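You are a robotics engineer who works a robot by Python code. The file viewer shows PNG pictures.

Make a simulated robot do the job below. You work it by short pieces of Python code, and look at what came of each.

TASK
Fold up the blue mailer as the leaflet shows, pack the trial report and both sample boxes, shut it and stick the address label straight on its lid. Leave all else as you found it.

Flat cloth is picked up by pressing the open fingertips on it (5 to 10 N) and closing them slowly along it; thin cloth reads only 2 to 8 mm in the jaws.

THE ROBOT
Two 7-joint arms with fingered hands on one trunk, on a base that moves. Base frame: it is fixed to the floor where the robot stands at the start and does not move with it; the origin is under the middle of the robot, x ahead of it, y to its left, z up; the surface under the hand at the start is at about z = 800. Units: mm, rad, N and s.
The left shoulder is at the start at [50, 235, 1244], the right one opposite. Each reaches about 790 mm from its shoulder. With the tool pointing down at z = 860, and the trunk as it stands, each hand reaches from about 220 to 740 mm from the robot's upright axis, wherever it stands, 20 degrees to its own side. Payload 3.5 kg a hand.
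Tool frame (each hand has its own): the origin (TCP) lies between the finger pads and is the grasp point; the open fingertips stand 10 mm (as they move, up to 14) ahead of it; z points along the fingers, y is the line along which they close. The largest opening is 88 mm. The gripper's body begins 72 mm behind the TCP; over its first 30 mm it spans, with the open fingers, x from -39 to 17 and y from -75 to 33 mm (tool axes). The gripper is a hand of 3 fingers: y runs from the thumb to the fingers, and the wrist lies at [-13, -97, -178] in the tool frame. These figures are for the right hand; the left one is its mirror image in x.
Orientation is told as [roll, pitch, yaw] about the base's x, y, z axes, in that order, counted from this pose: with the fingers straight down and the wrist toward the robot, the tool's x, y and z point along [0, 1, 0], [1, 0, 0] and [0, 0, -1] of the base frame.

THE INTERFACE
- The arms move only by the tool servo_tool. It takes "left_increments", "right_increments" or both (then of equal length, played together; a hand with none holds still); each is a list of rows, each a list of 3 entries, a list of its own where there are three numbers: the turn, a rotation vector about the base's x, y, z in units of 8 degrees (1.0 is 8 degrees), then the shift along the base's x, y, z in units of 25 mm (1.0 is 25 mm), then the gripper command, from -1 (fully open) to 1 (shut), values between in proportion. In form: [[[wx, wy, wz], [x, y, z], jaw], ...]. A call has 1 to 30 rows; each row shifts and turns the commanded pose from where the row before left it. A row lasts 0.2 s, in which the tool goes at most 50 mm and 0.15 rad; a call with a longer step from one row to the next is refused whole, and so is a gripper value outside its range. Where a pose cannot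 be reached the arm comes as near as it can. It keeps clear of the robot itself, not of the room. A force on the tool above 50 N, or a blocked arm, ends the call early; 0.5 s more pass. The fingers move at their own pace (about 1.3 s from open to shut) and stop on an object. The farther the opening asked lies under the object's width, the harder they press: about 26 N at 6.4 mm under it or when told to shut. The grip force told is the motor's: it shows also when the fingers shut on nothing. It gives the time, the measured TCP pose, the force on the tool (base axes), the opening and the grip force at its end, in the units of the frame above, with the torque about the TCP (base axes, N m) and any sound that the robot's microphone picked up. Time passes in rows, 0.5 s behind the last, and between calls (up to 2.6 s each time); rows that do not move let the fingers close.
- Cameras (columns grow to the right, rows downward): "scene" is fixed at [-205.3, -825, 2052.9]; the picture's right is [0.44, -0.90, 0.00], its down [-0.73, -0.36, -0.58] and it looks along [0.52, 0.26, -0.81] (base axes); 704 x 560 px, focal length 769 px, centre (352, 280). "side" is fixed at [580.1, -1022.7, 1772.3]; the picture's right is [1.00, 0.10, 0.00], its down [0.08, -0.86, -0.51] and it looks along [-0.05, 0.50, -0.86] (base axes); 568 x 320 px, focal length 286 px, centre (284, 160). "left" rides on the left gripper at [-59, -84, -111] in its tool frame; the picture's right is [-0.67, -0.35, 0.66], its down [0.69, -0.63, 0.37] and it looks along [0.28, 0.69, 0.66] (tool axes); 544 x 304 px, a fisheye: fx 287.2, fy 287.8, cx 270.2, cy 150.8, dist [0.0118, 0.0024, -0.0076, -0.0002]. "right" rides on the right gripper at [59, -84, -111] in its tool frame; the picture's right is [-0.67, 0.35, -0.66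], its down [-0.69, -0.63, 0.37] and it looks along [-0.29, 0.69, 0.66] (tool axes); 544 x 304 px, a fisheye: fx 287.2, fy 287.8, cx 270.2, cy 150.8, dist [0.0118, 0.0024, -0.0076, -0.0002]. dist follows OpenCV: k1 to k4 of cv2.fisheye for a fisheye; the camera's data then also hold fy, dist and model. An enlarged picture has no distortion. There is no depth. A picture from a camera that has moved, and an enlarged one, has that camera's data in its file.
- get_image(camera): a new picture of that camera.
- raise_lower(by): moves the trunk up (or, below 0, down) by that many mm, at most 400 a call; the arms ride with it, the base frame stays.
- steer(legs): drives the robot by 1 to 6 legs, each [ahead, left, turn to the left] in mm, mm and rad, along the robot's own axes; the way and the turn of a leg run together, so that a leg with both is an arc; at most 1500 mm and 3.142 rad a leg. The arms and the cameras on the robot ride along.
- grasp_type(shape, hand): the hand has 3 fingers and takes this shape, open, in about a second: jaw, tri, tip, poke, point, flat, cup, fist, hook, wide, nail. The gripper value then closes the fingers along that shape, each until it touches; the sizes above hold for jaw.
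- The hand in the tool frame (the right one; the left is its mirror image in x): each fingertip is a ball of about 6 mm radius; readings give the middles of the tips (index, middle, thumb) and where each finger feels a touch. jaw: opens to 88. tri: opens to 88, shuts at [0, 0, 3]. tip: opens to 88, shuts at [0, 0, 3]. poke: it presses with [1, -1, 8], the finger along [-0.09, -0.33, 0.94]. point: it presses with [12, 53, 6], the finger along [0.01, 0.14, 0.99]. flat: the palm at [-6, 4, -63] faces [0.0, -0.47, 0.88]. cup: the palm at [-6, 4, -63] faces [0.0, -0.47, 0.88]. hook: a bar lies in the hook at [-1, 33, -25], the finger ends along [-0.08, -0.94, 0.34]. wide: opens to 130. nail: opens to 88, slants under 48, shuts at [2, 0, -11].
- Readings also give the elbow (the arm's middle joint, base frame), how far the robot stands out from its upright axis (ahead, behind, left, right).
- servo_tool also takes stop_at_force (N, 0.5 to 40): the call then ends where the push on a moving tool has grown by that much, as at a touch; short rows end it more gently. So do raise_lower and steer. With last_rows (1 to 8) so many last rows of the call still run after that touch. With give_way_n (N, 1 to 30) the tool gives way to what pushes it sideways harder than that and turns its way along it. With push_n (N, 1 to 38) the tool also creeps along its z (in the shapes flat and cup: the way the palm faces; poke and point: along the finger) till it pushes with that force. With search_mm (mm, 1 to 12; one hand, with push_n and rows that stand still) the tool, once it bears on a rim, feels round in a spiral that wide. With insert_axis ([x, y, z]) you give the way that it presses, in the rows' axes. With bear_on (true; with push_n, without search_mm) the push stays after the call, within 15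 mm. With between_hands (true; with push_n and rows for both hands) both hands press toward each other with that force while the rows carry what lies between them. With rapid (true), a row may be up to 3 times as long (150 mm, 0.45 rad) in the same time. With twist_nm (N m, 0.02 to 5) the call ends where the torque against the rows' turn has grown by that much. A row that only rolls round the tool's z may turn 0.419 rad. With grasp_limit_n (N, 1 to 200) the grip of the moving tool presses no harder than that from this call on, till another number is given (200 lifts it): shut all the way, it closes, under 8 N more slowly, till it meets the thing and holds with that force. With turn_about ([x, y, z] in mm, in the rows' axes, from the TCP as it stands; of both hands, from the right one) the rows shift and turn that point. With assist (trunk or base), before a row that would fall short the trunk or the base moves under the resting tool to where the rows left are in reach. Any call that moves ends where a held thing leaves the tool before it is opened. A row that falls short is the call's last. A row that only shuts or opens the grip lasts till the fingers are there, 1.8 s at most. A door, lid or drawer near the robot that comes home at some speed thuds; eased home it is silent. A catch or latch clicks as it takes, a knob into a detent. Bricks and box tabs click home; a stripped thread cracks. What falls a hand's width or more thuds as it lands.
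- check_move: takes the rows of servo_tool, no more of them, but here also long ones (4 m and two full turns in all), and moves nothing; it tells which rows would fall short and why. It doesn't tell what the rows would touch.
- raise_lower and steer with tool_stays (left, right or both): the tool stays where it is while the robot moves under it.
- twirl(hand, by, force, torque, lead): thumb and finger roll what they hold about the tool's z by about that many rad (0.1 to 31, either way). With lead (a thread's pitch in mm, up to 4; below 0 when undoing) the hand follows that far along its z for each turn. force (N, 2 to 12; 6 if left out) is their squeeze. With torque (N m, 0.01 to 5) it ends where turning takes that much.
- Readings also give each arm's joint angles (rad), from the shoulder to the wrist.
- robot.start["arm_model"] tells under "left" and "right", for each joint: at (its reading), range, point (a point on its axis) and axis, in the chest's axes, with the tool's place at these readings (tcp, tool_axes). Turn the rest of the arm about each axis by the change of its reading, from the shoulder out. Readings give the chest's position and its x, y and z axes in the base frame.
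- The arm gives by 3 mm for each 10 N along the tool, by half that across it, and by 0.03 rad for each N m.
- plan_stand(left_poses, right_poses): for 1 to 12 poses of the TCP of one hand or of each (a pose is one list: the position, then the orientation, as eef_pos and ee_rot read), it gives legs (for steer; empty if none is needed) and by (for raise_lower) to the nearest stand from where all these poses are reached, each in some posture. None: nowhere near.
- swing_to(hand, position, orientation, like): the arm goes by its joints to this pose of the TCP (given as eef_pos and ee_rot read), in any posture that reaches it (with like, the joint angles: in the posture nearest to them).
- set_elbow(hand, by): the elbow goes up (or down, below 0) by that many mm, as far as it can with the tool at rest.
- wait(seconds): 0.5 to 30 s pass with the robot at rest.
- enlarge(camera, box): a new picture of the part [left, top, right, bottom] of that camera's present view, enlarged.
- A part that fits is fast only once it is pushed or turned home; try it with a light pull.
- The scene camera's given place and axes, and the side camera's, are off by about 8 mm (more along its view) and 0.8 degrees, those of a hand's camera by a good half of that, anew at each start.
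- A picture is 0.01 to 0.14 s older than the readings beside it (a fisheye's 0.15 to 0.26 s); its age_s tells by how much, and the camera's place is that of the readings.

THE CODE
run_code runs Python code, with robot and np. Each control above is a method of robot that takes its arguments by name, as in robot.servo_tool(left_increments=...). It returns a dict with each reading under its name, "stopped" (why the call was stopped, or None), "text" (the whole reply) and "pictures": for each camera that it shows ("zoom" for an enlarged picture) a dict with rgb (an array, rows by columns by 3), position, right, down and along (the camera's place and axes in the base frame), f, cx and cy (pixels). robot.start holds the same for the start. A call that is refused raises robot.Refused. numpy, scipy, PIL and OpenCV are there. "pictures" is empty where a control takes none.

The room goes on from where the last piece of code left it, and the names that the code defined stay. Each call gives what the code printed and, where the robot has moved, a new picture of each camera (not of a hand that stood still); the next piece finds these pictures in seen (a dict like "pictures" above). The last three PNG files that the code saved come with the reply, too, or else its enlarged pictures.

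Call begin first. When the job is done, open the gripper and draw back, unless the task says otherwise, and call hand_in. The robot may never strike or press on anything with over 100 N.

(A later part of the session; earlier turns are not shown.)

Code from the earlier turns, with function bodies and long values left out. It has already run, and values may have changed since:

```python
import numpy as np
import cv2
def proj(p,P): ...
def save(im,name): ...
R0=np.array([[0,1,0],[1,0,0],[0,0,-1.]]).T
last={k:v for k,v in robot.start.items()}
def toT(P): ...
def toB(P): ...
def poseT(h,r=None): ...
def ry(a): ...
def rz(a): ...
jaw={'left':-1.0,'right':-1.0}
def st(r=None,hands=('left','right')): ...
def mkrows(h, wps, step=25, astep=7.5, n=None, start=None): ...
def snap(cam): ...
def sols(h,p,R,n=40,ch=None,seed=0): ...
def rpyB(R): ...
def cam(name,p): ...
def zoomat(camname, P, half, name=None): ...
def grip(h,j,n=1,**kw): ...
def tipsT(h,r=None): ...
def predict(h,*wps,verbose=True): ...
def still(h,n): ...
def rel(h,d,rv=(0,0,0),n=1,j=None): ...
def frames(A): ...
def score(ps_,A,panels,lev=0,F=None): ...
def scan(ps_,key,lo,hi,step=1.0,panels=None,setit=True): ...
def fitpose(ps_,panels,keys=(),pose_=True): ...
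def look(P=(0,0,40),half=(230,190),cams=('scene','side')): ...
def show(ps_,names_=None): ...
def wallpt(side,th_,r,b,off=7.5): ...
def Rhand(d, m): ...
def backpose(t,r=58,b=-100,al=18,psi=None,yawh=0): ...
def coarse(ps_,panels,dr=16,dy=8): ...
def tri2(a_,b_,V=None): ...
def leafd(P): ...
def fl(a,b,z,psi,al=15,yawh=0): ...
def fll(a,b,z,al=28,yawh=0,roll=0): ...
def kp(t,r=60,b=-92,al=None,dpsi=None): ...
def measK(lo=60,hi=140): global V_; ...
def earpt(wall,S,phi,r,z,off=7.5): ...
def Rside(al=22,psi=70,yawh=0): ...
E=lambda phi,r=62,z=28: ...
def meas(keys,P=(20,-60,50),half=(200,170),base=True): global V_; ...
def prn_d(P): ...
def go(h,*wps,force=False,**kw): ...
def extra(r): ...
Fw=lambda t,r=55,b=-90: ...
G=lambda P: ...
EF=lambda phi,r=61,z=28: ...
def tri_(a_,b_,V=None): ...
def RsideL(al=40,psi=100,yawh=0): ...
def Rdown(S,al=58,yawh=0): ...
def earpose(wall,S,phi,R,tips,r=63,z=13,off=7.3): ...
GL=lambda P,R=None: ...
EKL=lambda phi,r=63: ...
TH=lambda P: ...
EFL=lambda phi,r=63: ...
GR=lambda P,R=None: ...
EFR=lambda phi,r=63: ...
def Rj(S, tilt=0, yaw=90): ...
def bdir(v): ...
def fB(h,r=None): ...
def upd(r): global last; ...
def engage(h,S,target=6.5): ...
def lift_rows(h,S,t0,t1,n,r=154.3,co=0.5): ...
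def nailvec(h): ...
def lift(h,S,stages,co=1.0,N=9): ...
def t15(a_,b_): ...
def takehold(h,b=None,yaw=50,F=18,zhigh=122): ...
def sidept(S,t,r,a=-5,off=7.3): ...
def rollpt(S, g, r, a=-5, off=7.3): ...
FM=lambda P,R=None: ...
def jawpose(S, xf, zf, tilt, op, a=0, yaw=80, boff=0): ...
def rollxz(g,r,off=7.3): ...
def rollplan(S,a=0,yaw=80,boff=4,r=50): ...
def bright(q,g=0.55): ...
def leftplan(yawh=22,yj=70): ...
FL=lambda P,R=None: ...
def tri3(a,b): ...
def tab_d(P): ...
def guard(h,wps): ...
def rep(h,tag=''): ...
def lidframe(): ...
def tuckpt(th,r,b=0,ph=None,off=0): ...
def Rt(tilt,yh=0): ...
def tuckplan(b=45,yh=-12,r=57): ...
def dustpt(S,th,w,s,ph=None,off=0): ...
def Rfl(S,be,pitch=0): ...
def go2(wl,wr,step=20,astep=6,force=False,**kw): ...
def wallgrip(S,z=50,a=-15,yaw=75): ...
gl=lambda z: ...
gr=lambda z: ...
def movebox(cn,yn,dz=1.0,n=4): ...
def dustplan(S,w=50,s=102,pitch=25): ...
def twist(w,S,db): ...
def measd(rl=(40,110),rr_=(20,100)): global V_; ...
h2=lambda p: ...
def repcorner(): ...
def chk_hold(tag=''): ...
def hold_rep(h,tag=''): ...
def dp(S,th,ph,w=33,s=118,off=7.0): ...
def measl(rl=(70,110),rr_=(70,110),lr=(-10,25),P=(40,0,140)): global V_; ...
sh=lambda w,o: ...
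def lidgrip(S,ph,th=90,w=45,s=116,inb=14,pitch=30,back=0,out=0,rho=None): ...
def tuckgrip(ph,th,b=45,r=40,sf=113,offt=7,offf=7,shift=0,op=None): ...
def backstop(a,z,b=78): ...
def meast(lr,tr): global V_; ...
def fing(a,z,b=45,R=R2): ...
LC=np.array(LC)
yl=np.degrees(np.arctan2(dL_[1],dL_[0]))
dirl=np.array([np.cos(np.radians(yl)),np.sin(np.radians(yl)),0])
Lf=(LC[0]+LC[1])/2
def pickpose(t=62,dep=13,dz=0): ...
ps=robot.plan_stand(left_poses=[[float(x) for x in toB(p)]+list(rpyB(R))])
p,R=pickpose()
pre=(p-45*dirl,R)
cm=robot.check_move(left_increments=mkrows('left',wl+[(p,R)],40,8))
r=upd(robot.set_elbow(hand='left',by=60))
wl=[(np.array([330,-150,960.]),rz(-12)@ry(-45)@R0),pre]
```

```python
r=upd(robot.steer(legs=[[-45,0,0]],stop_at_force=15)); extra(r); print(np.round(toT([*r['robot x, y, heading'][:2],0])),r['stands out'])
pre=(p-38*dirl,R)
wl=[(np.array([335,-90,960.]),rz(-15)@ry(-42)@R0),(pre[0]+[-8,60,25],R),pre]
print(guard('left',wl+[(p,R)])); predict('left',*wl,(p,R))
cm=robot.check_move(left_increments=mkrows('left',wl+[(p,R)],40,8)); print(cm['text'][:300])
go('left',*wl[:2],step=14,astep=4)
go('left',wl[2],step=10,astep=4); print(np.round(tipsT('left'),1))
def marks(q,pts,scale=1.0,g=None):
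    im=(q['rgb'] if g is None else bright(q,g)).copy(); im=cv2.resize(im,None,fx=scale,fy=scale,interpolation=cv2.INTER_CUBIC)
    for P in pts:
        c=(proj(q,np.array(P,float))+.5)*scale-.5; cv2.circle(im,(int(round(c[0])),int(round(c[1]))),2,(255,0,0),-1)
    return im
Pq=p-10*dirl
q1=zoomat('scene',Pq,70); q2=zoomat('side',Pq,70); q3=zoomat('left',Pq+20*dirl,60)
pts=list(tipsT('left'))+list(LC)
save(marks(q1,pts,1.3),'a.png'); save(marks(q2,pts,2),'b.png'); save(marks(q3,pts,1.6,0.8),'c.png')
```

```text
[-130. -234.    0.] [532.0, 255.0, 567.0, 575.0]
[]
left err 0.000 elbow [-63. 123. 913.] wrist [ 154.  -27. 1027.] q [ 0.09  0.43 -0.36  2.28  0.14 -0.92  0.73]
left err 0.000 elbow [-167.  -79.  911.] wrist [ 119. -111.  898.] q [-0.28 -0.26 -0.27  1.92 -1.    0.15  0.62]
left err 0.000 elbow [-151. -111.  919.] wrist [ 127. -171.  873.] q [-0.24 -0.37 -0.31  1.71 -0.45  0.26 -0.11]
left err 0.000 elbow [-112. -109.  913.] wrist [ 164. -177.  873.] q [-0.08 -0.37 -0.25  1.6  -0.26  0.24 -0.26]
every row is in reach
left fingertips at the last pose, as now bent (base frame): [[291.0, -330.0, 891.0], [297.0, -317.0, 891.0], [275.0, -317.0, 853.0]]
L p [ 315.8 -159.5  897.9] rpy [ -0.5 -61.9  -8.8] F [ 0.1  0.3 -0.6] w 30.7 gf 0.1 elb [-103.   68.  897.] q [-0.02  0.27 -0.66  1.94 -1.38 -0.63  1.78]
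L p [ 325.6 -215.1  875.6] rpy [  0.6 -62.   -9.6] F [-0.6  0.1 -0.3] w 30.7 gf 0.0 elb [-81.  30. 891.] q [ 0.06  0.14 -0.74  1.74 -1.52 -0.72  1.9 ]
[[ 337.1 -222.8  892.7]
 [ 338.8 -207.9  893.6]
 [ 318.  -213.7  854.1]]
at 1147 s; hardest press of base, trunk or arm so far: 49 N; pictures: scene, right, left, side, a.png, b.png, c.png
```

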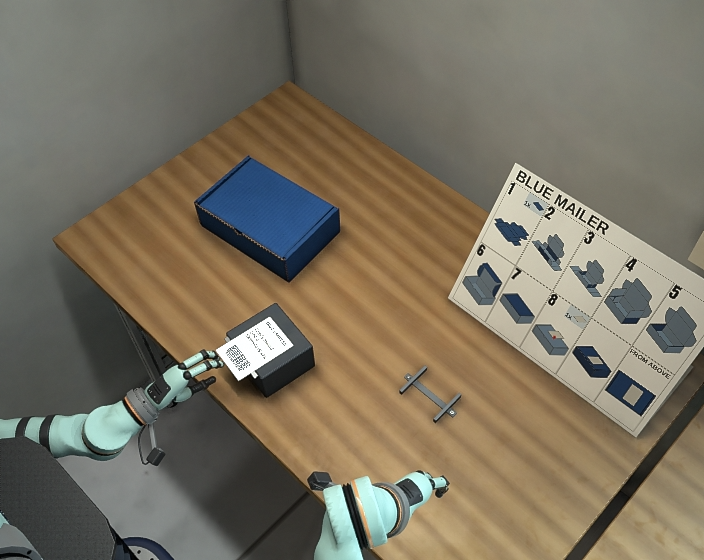

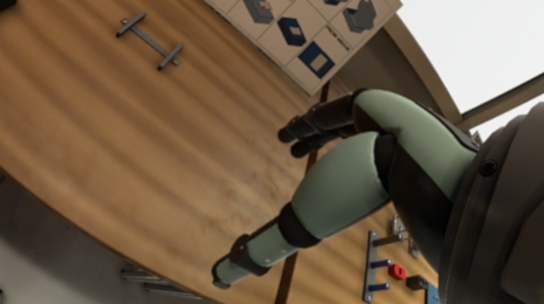

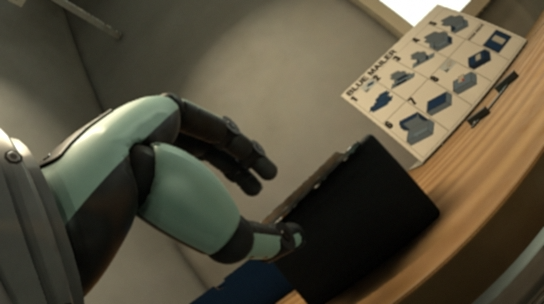

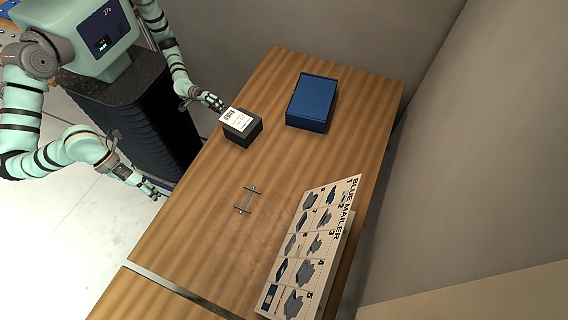

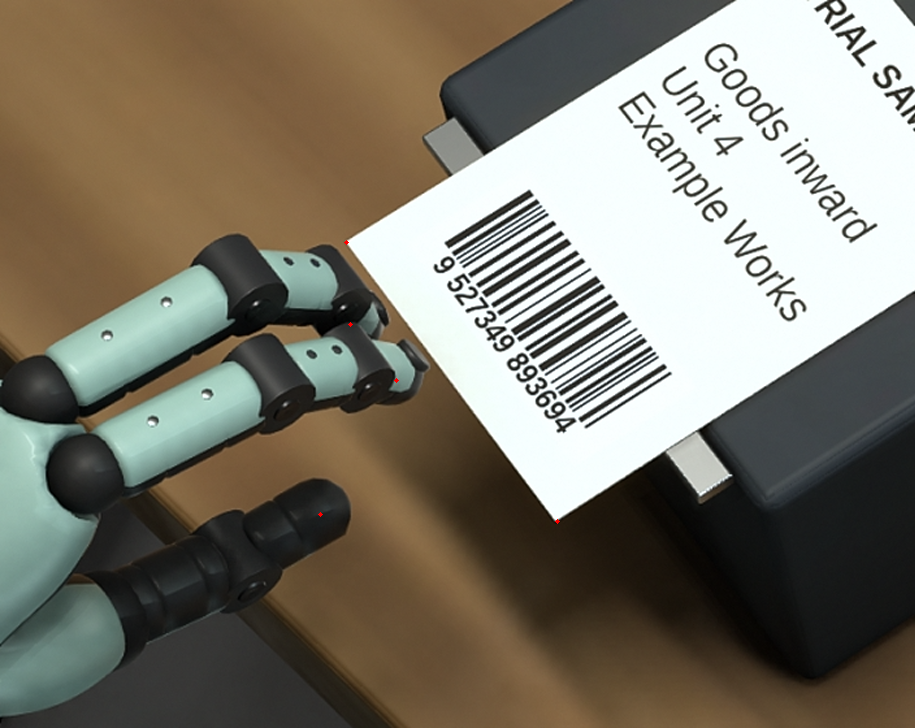

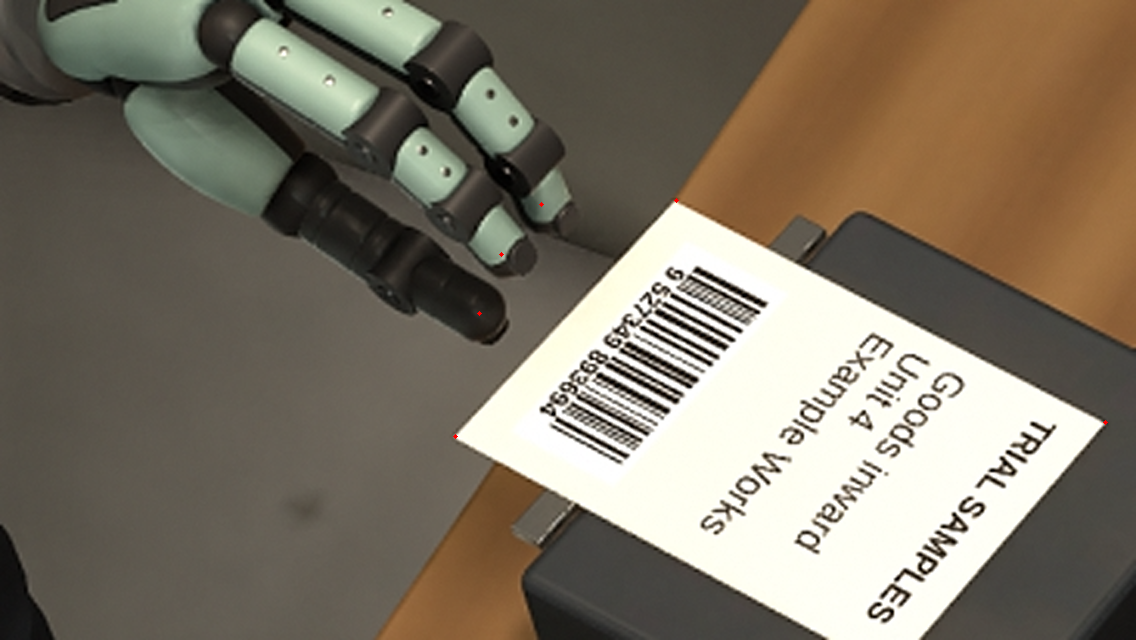

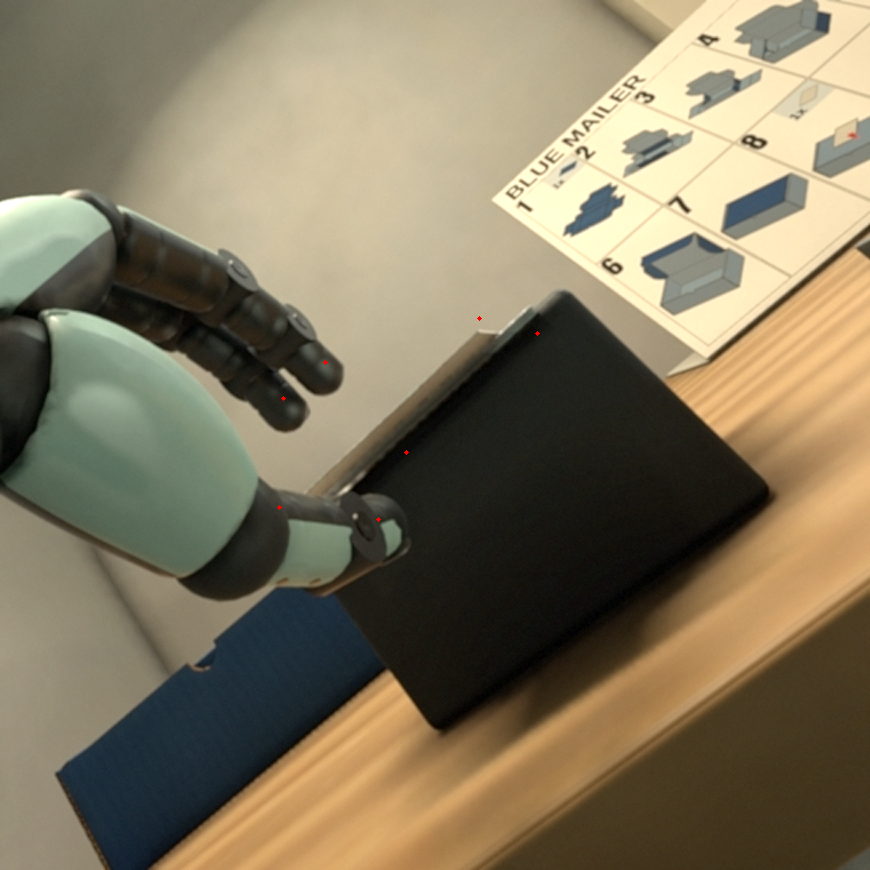

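```python
import inspect
print(jaw, p, R)
rep('left');rep('right')
```

```text
{'left': 0.3, 'right': -1.0} [ 361.38 -223.29  875.7 ] [[ 0.16  0.46  0.87]
 [ 0.99 -0.08 -0.14]
 [ 0.    0.88 -0.47]]
 [-0.5  0.2 -0.3] [-0.3 -0.3 -0.3] w 30.7 gf 0.0 [[-327.0, -189.0, 93.0], [-324.0, -174.0, 94.0], [-345.0, -178.0, 54.0]] []
 [-0.3 -0.3 -0.3] [-0.5  0.2 -0.3] w 83.7 gf 0.0 [[-321.0, -613.0, 196.0], [-324.0, -627.0, 194.0], [-418.0, -591.0, 198.0]] []
at 1147 s; hardest press of base, trunk or arm so far: 49 N; pictures: none, as the robot has not moved
```

```python
st()
print(tipsT('left'))
print(Lf,dirl,yl)
q1=zoomat('scene',np.array([380,-225,875.]),110,'a.png')
q2=zoomat('side',np.array([380,-225,875.]),110,'b.png')
q3=cam('left',snap('left')); save(marks(q3,LC if np.array(LC).shape[1]==3 else [list(c)+[875.5] for c in LC],2.0),'c.png')
```

```text
L p [ 325.6 -215.1  875.6] rpy [  0.6 -62.   -9.6] F [-0.6  0.1 -0.3] w 30.7 gf 0.0 elb [-81.  30. 891.] q [ 0.06  0.14 -0.74  1.74 -1.52 -0.72  1.9 ]
R p [ 336.8 -641.1  998.1] rpy [ 0.2  0.1 -9.7] F [-0.2 -0.3 -0.3] w 83.7 gf 0.0 elb [  -5. -732. 1059.] q [ 0.33  1.07  0.07  2.    1.42 -1.81  1.14]
[[ 337.13 -222.83  892.66]
 [ 338.82 -207.91  893.55]
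 [ 318.04 -213.71  854.1 ]]
[ 348.55 -221.2   875.7 ] [ 0.99 -0.16  0.  ] -9.235155875778347
at 1147 s; hardest press of base, trunk or arm so far: 49 N; pictures: a.png, b.png, c.png
```

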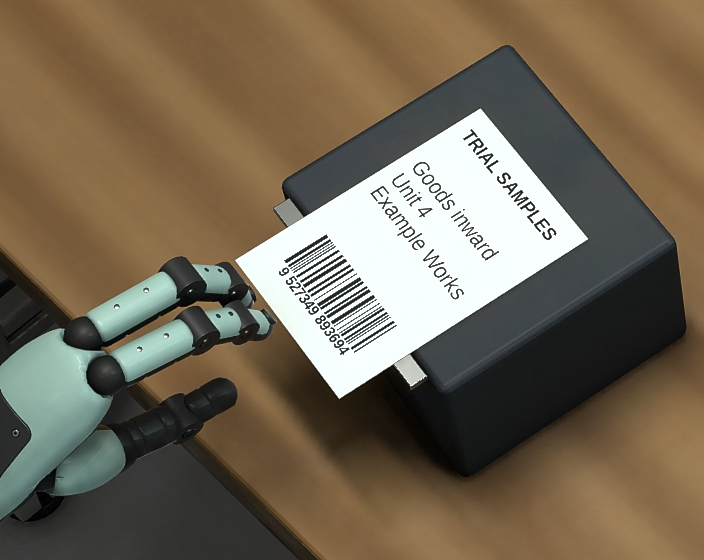

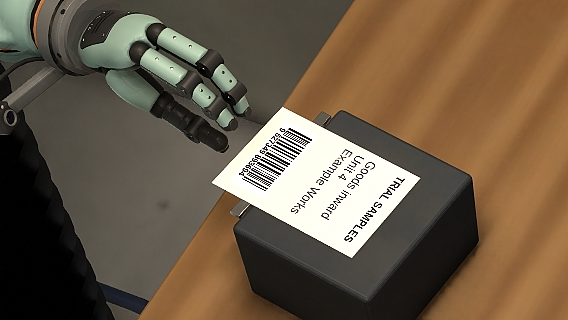

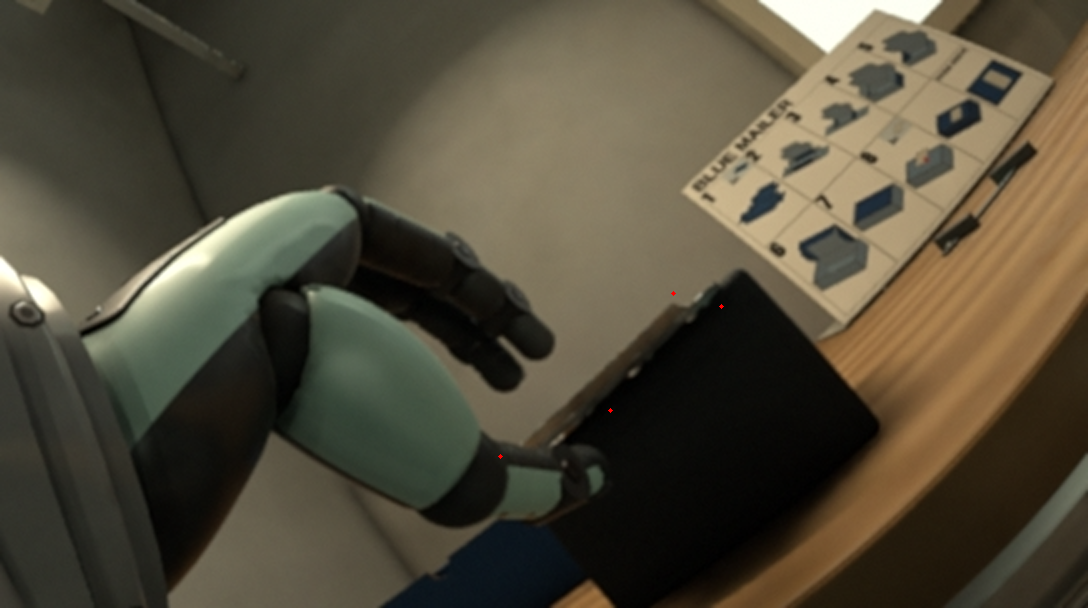

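```python
p,R=pickpose(62,13,-1)
r=go('left',(p,R,0.3),step=5,stop_at_force=3)
print(tipsT('left'), last.get('left_touch'))
q1=zoomat('scene',np.array([380,-225,875.]),90,'a.png')
q2=zoomat('side',np.array([380,-225,875.]),90,'b.png')
q3=cam('left',snap('left')); save(marks(q3,[p],2.0,0.7),'c.png')
```

```text
L p [ 360.8 -221.7  876.2] rpy [  0.6 -62.   -9.6] F [-0.4  1.2 -0.3] w 30.7 gf 0.1 elb [-48.  14. 891.] q [ 0.16  0.1  -0.7   1.63 -1.5  -0.7   1.92]
[[ 372.36 -229.37  893.26]
 [ 374.05 -214.45  894.15]
 [ 353.27 -220.25  854.7 ]] None
at 1149 s; hardest press of base, trunk or arm so far: 49 N; pictures: scene, left, side, a.png, b.png, c.png
```

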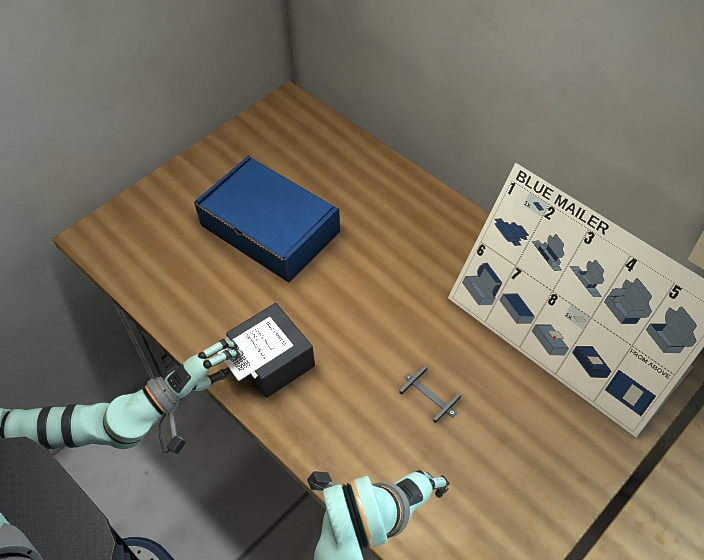

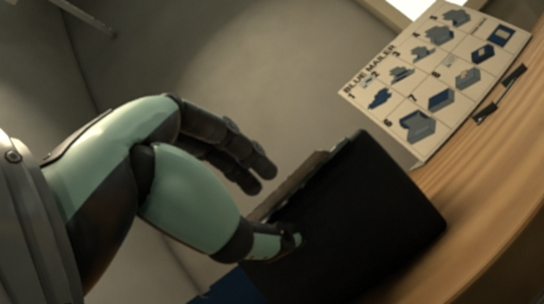

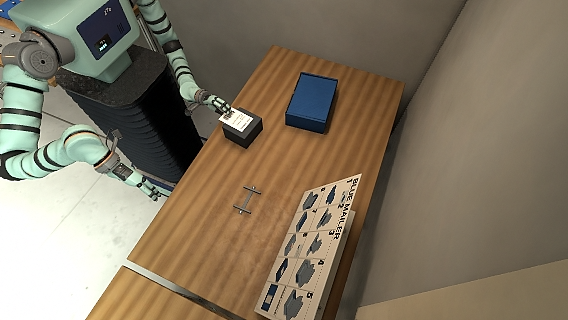

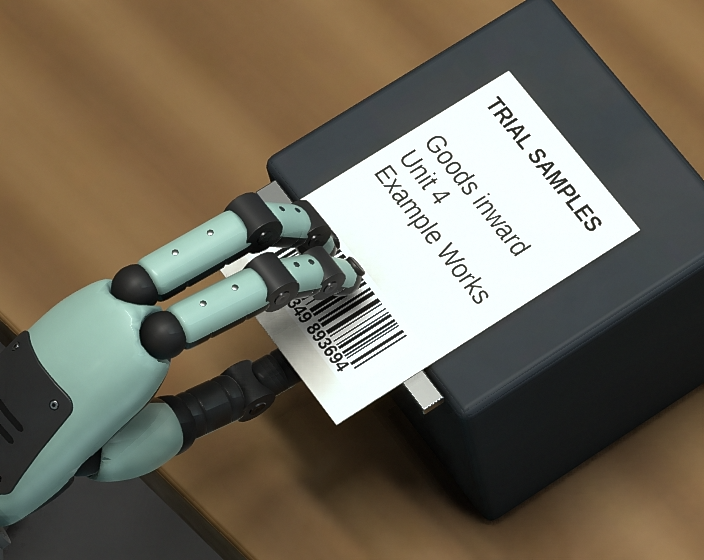

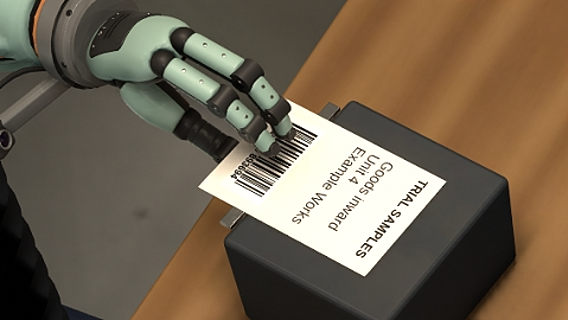

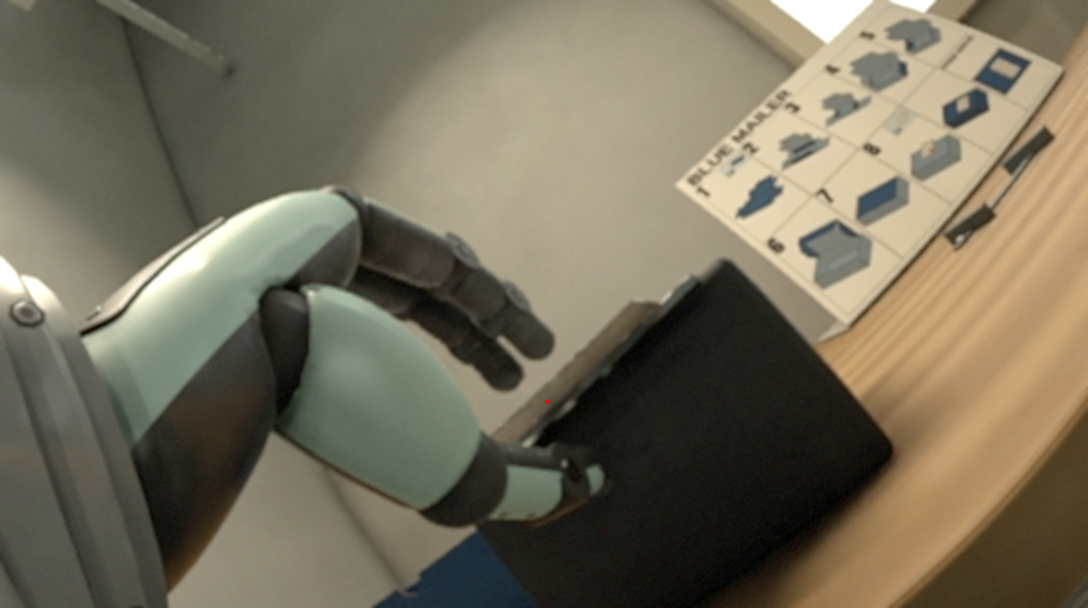

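```python
for j in (0.6,0.8):
    r=grip('left',j,n=2,grasp_limit_n=14); jaw['left']=j
    print(j,last['left_grip_width'],last['left_finger_force'],np.round(toT(last['left_force']),1),last.get('left_touch'),np.round(tipsT('left'),1).tolist())
q1=zoomat('scene',np.array([380,-225,875.]),70,'a.png')
q2=zoomat('side',np.array([380,-225,875.]),70,'b.png')
q3=zoomat('left',poseT('left')[0],45); save(bright(q3,0.6),'c.png')
```

```text
L p [ 360.5 -221.7  876.1] rpy [  0.6 -62.   -9.6] F [0.4 0.2 0.5] w 17.5 gf 0.1 elb [-49.  16. 890.] q [ 0.16  0.1  -0.7   1.63 -1.5  -0.7   1.91]
0.6 17.5 0.1 [0.4 0.2 0.5] None [[368.5, -227.8, 887.8], [370.7, -214.1, 886.6], [355.7, -221.2, 861.5]]
L p [ 360.6 -221.6  876. ] rpy [  0.6 -62.   -9.6] F [ 0.1 -0.6 -0.4] w 9.1 gf 0.1 elb [-49.  16. 890.] q [ 0.16  0.1  -0.7   1.63 -1.5  -0.7   1.91]
STOPPED stopped in row 2 (left hand): the held thing left the tool; the commanded pose is now the measured one
0.8 9.1 0.1 [ 0.1 -0.6 -0.4] None [[368.1, -227.8, 883.9], [369.0, -214.4, 883.3], [357.6, -221.0, 865.7]]
at 1153 s; hardest press of base, trunk or arm so far: 49 N; pictures: scene, left, side, a.png, b.png, c.png
```

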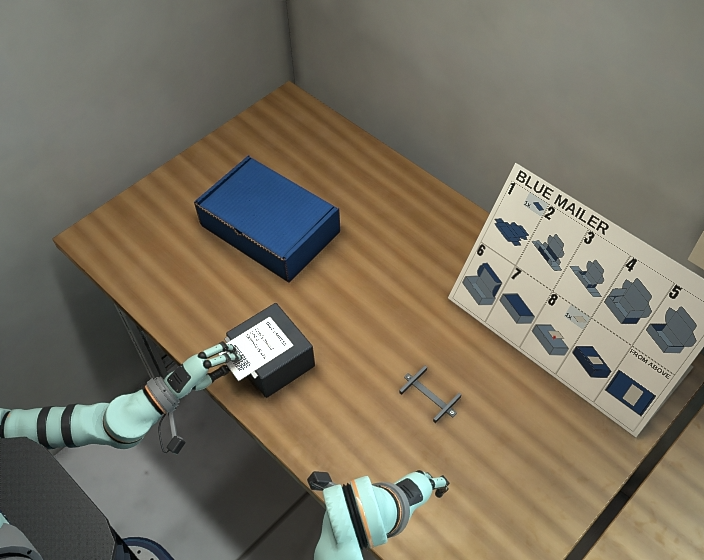

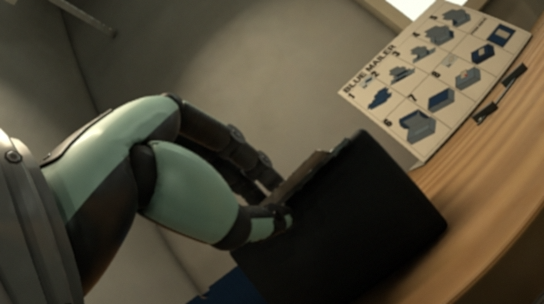

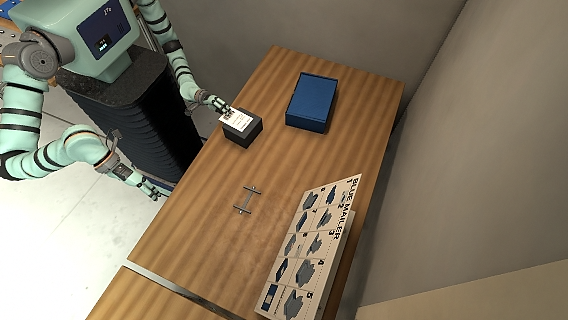

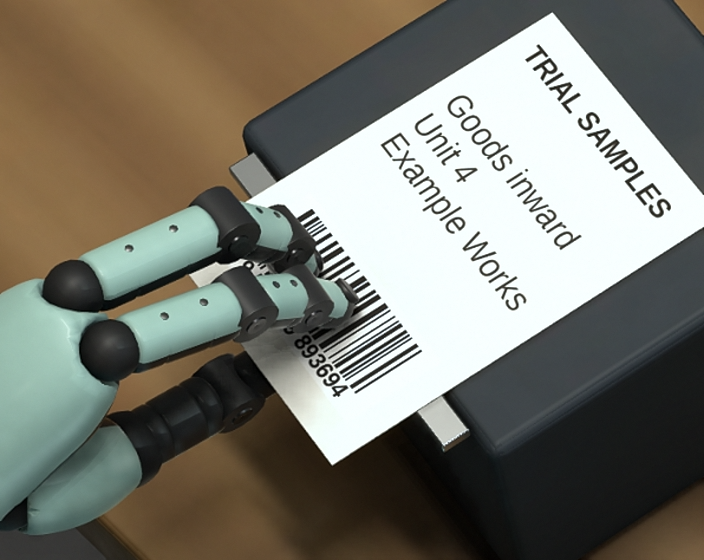

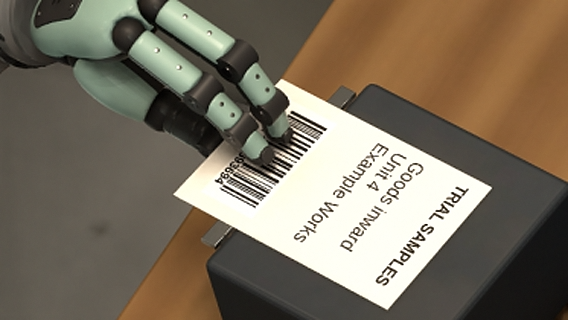

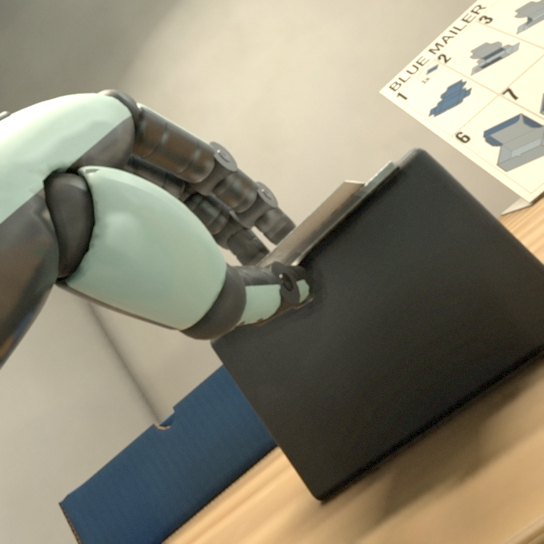

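```python
r=grip('left',1.0,n=3,grasp_limit_n=14); jaw['left']=1.0
print(last['left_grip_width'],last['left_finger_force'],np.round(toT(last['left_force']),1),last.get('left_touch'),np.round(tipsT('left'),1).tolist())
r=robot.wait(seconds=1.0); upd(r)
print(last['left_grip_width'],last['left_finger_force'],np.round(toT(last['left_mean force']),1) if 'left_mean force' in last else None,last.get('left_touch'),np.round(tipsT('left'),1).tolist())
print(r['text'])
q1=zoomat('scene',np.array([390,-225,875.]),80,'a.png')
q2=zoomat('side',np.array([390,-225,875.]),80,'b.png')
q3=zoomat('left',poseT('left')[0],45); save(bright(q3,0.6),'c.png')
```

```text
L p [ 361.1 -221.7  876.6] rpy [  0.3 -62.2  -9.6] F [1.  0.1 1.8] w 1.6 gf 14.1 elb [-49.  16. 890.] q [ 0.16  0.11 -0.7   1.63 -1.5  -0.7   1.92]
  > left_touch: [[-6.7, 2.9, 4.4], [11.9, 4.0, 8.8], [-1.5, -4.8, -6.9]]
1.6 14.1 [1.  0.1 1.8] [[-6.7, 2.9, 4.4], [11.9, 4.0, 8.8], [-1.5, -4.8, -6.9]] [[365.1, -228.8, 879.2], [368.4, -212.3, 880.7], [360.5, -221.3, 871.3]]
1.5 13.9 [1.8 0.4 1.8] [[-7.7, 2.3, 5.5], [12.3, 4.1, 8.3], [-0.9, -5.0, -8.0]] [[364.5, -232.4, 879.2], [368.2, -214.3, 880.1], [360.3, -223.3, 870.7]]
clock: 1154.7
left_eef_pos: [280.2, -319.0, 876.0]
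left_ee_rot: [0.009, -1.09, -0.465]
left_force: [2.4, -0.5, 2.7]
left_mean force: [1.84, -0.16, 1.8]
left_moment: [-0.08, -0.17, -0.01]
left_grip_width: 1.5
left_finger_force: 13.9
left_shape: jaw
left_fingertips: [[-7.9, 5.2, 2.9], [10.5, 6.3, 3.2], [0.3, -5.0, 1.9]]
left_touch: [[-7.7, 2.3, 5.5], [12.3, 4.1, 8.3], [-0.9, -5.0, -8.0]]
left_joint angles: [0.161, 0.106, -0.703, 1.628, -1.508, -0.703, 1.929]
left_elbow: [-40.5, 30.7, 892.5]
right_eef_pos: [135.9, -711.2, 998.1]
right_ee_rot: [0.004, 0.002, -0.464]
right_force: [0.4, -0.4, -0.3]
right_mean force: [0.01, -0.16, -0.07]
right_moment: [-0.03, 0.0, 0.02]
right_grip_width: 83.7
right_finger_force: 0.1
right_shape: jaw
right_fingertips: [[4.9, 49.2, 2.1], [-8.8, 49.8, 3.9], [0.5, -49.5, 0.6]]
right_joint angles: [0.325, 1.07, 0.066, 2.005, 1.415, -1.808, 1.145]
right_elbow: [-219.5, -702.1, 1062.0]
trunk travel left (down, up): [-270.0, 184.0]
robot x, y, heading: [-192.1, -185.9, -0.302]
stands out: [533.0, 255.0, 317.0, 577.0]
chest position: [-195.2, -186.6, 1194.1]
chest axes: [[0.9515, -0.2932, -0.0932], [0.2946, 0.9556, 0.0013], [0.0886, -0.0287, 0.9956]]
hardest press of base, trunk or arm so far: 49 N
stops so far: 2
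at 1155 s; hardest press of base, trunk or arm so far: 49 N; pictures: scene, left, side, a.png, b.png, c.png
```

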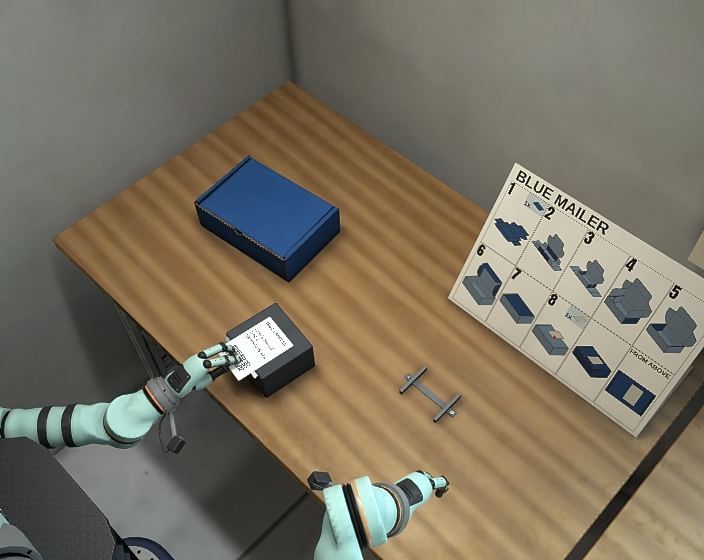

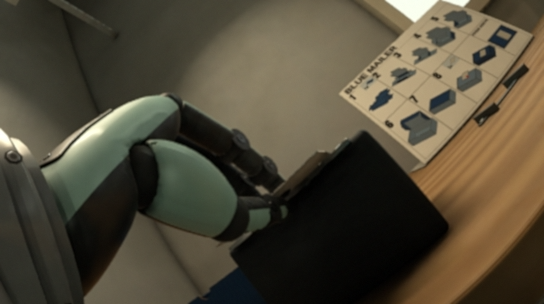

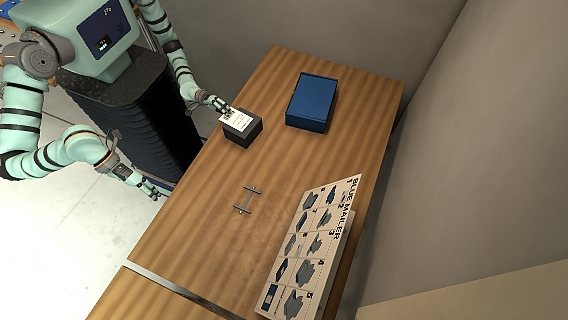

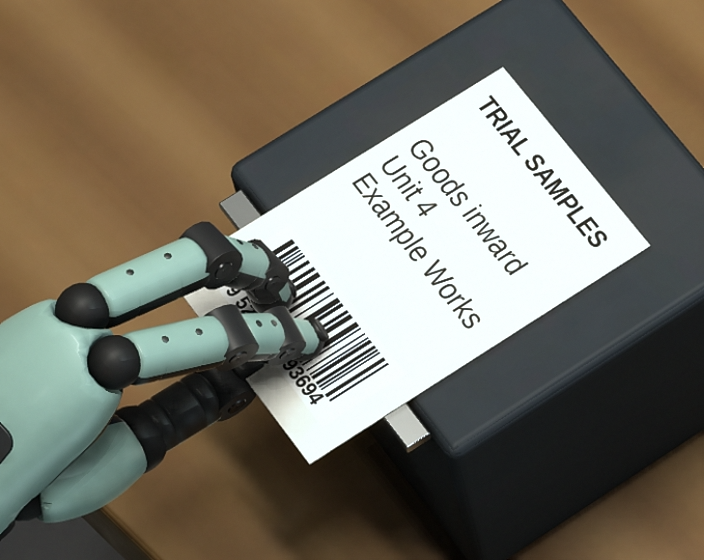

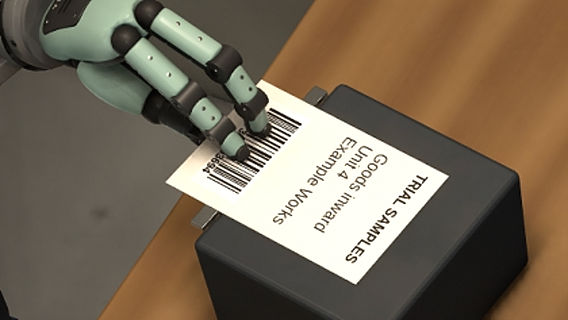

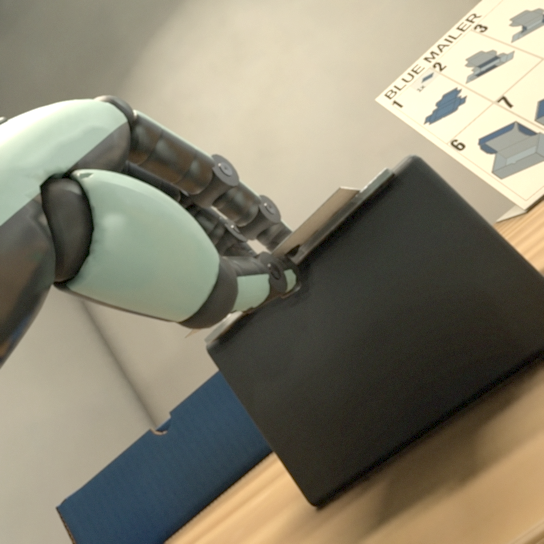

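```python
def lrep(tag=''):
    print(tag,np.round(poseT('left')[0],1),'w',last['left_grip_width'],'gf',last['left_finger_force'],'F',np.round(toT(last.get('left_mean force',last['left_force'])),1),'M',np.round(toT(last['left_moment']),2),'touch',last.get('left_touch'),last.get('stopped'),[l for l in last['text'].split('\n') if 'heard' in l])
for k in range(2):
    r=robot.servo_tool(left_increments=rel('left',(0,0,3),n=3)+still('left',2),stop_at_force=6); upd(r); lrep(k)
    if r['stopped']: break
q1=zoomat('scene',np.array([400,-225,875.]),90,'a.png')
q2=zoomat('side',np.array([400,-225,875.]),90,'b.png')
q3=zoomat('left',poseT('left')[0],45); save(bright(q3,0.6),'c.png')
```

```text
0 [ 359.8 -223.9  880.3] w 1.2 gf 13.7 F [ 0.6 -0.   2. ] M [-0.02 -0.16  0.  ] touch [[-7.0, 2.6, 3.2], [13.6, 3.1, 8.2], [-0.6, -3.9, -6.3]] None []
1 [ 361.2 -223.   882. ] w 1.2 gf 14.1 F [0.1 0.  1.6] M [-0.02 -0.14  0.01] touch [[-6.6, 0.9, 3.8], [12.1, 3.4, 6.1], [-0.9, -4.6, -4.8]] None []
at 1157 s; hardest press of base, trunk or arm so far: 49 N; pictures: scene, left, side, a.png, b.png, c.png
```

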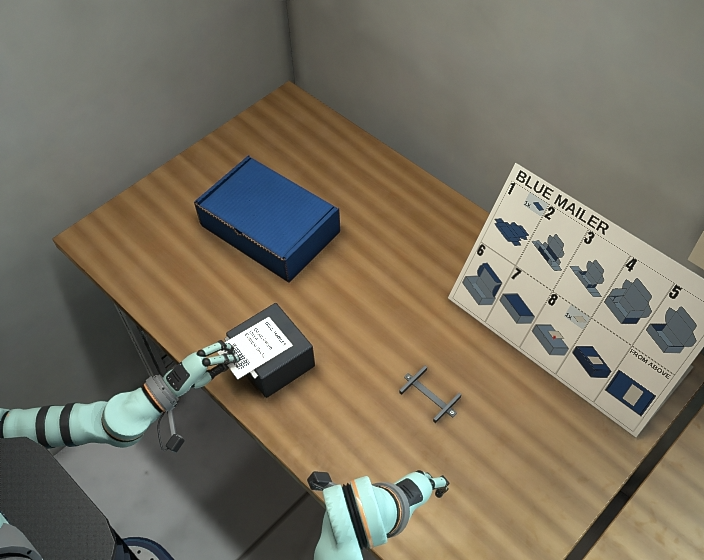

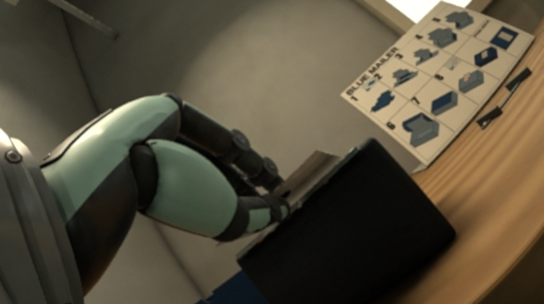

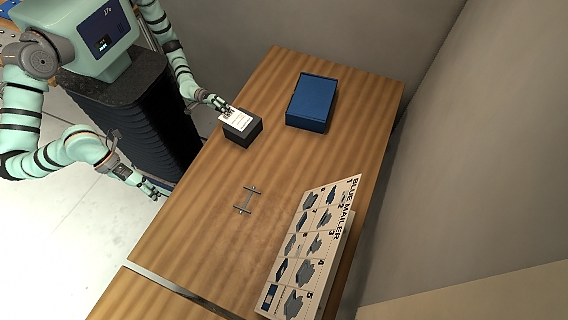

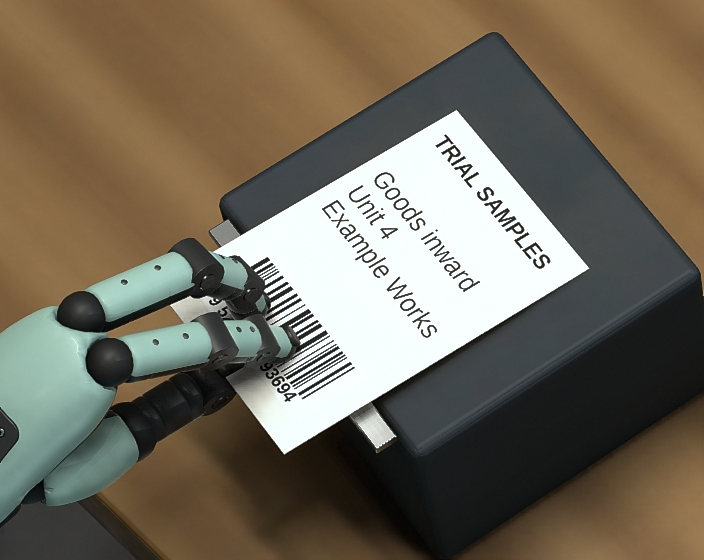

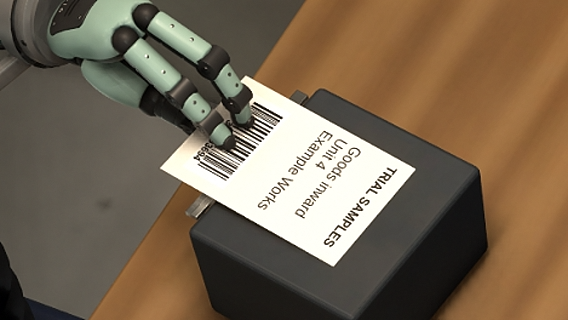

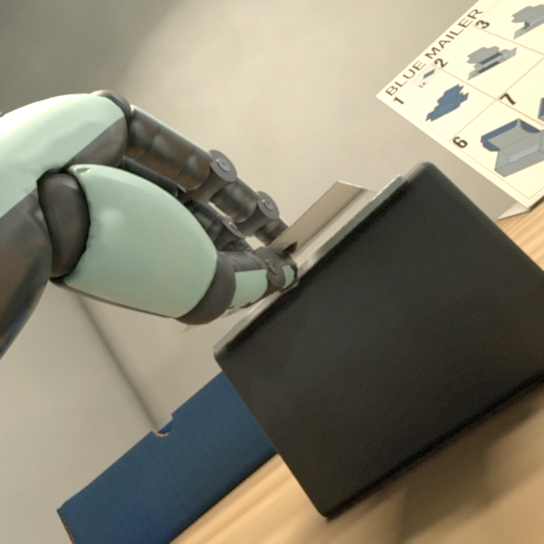

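```python
for k in range(4):
    r=robot.servo_tool(left_increments=rel('left',(0.8,0,8),n=3)+still('left',2),stop_at_force=6); upd(r); lrep(k)
    if r['stopped']: break
q1=zoomat('scene',np.array([400,-225,890.]),90,'a.png')
q2=zoomat('side',np.array([400,-225,890.]),90,'b.png')
q3=zoomat('left',poseT('left')[0],60); save(bright(q3,0.6),'c.png')
```

```text
0 [ 361.1 -222.4  890.8] w 0.5 gf 13.9 F [-0.  -0.1  0.1] M [ 0.01 -0.05 -0.01] touch [[-5.4, 0.6, 4.2], [11.5, 0.9, 5.3], [-0.6, -0.9, -0.3]] None []
1 [ 363.1 -222.3  898.8] w 0.5 gf 13.6 F [-0.2 -0.1  0.4] M [-0.02 -0.04  0.  ] touch [[-6.3, 0.5, 3.7], [10.5, 1.2, 4.0], [0.1, -1.8, 0.9]] None []
2 [ 362.6 -224.2  906.7] w 0.5 gf 14.0 F [0.1 0.  0. ] M [-0.02 -0.04  0.01] touch [[-6.2, -0.7, 3.1], [10.6, 0.7, 2.6], [0.6, -1.7, 1.3]] None []
3 [ 365.1 -223.9  913.6] w 1.1 gf 13.4 F [ 0.3 -0.1 -0.2] M [ 0.02 -0.01  0.01] touch [[-5.5, -0.3, 2.8], [9.1, 1.0, 1.6], [-0.5, 1.0, 1.3]] None []
at 1162 s; hardest press of base, trunk or arm so far: 49 N; pictures: scene, left, side, a.png, b.png, c.png
```

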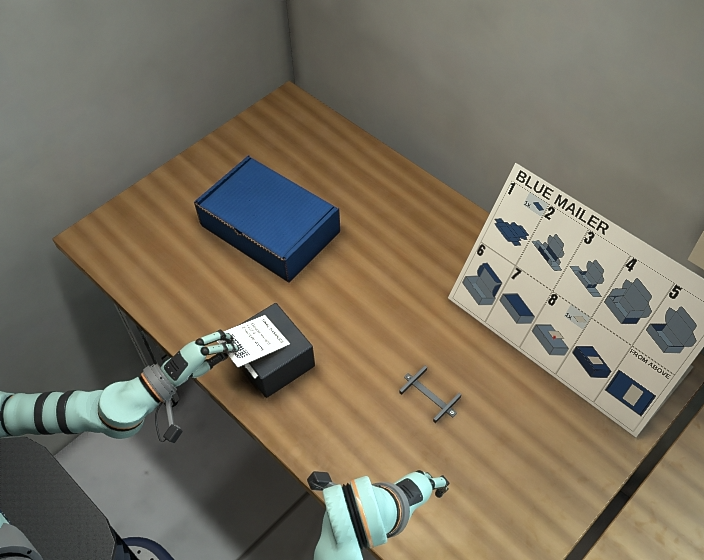

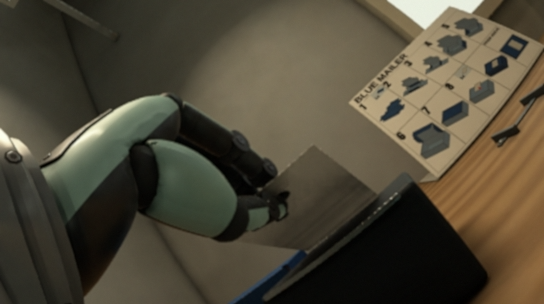

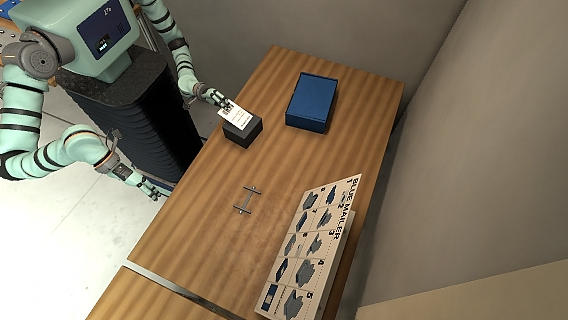

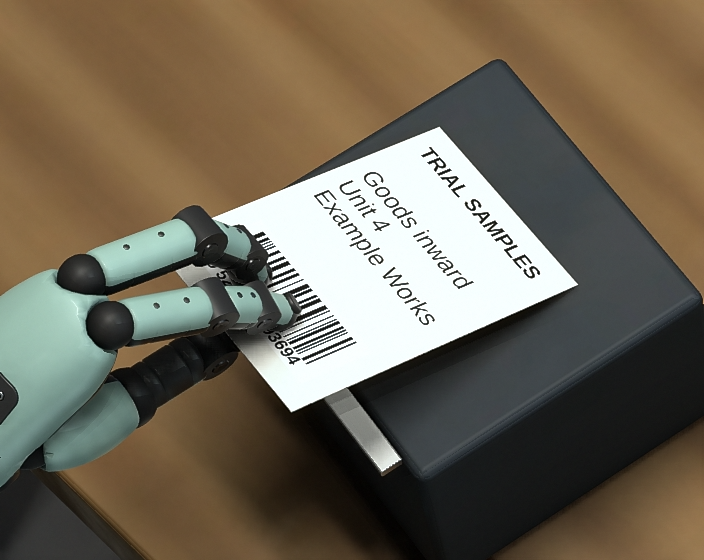

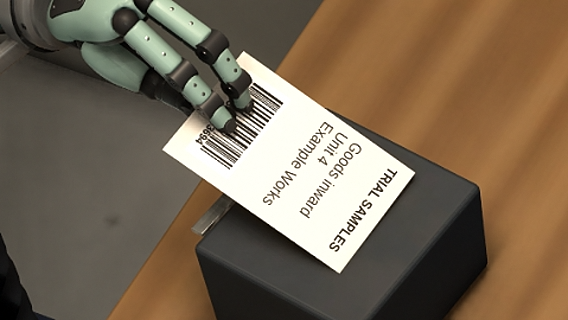

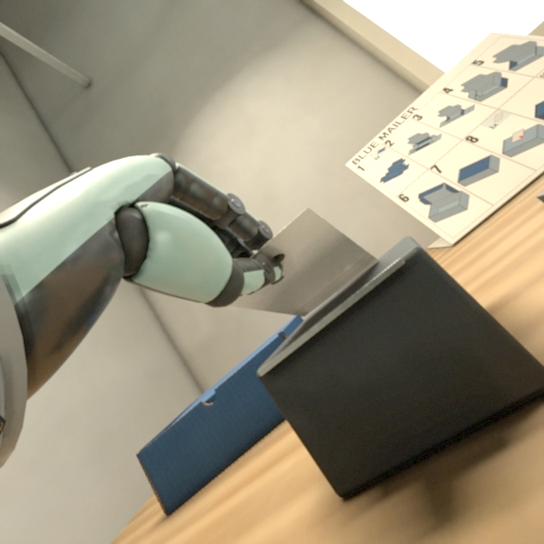

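```python
for k in range(4):
    r=robot.servo_tool(left_increments=rel('left',(0.8,0,8),n=3)+still('left',2),stop_at_force=6); upd(r); lrep(k)
    if r['stopped']: break
q1=zoomat('scene',np.array([400,-225,915.]),90,'a.png')
q2=zoomat('side',np.array([400,-225,915.]),90,'b.png')
q3=zoomat('left',poseT('left')[0],60); save(bright(q3,0.6),'c.png')
```

```text
0 [ 365.  -224.1  921.4] w 0.0 gf 13.7 F [-0.2  0.2  0.3] M [ 0.03 -0.01 -0.01] touch [[-2.3, 1.3, 3.2], [8.9, -0.2, 2.3], [0.6, -0.2, 0.6]] None []
1 [ 365.3 -222.6  929.6] w 0.1 gf 14.6 F [ 0.1  0.2 -0. ] M [0.01 0.03 0.  ] touch [[-2.2, 1.1, 3.3], [8.7, 1.8, 2.2], [0.3, 0.7, 1.3]] None []
2 [ 367.2 -223.6  938.5] w 1.5 gf 13.7 F [ 0.  -0.2  0.2] M [0.01 0.02 0.03] touch [[-1.4, 1.0, 2.0], [9.6, 1.0, 1.3], [1.2, 0.4, 1.7]] None []
3 [ 368.1 -223.   945.7] w 0.1 gf 14.0 F [0.2 0.4 0.3] M [-0.01 -0.01 -0.01] touch [[-1.7, 1.3, 2.1], [8.8, 0.9, 1.8], [0.9, 0.3, 2.6]] None []
at 1167 s; hardest press of base, trunk or arm so far: 49 N; pictures: scene, left, side, a.png, b.png, c.png
```

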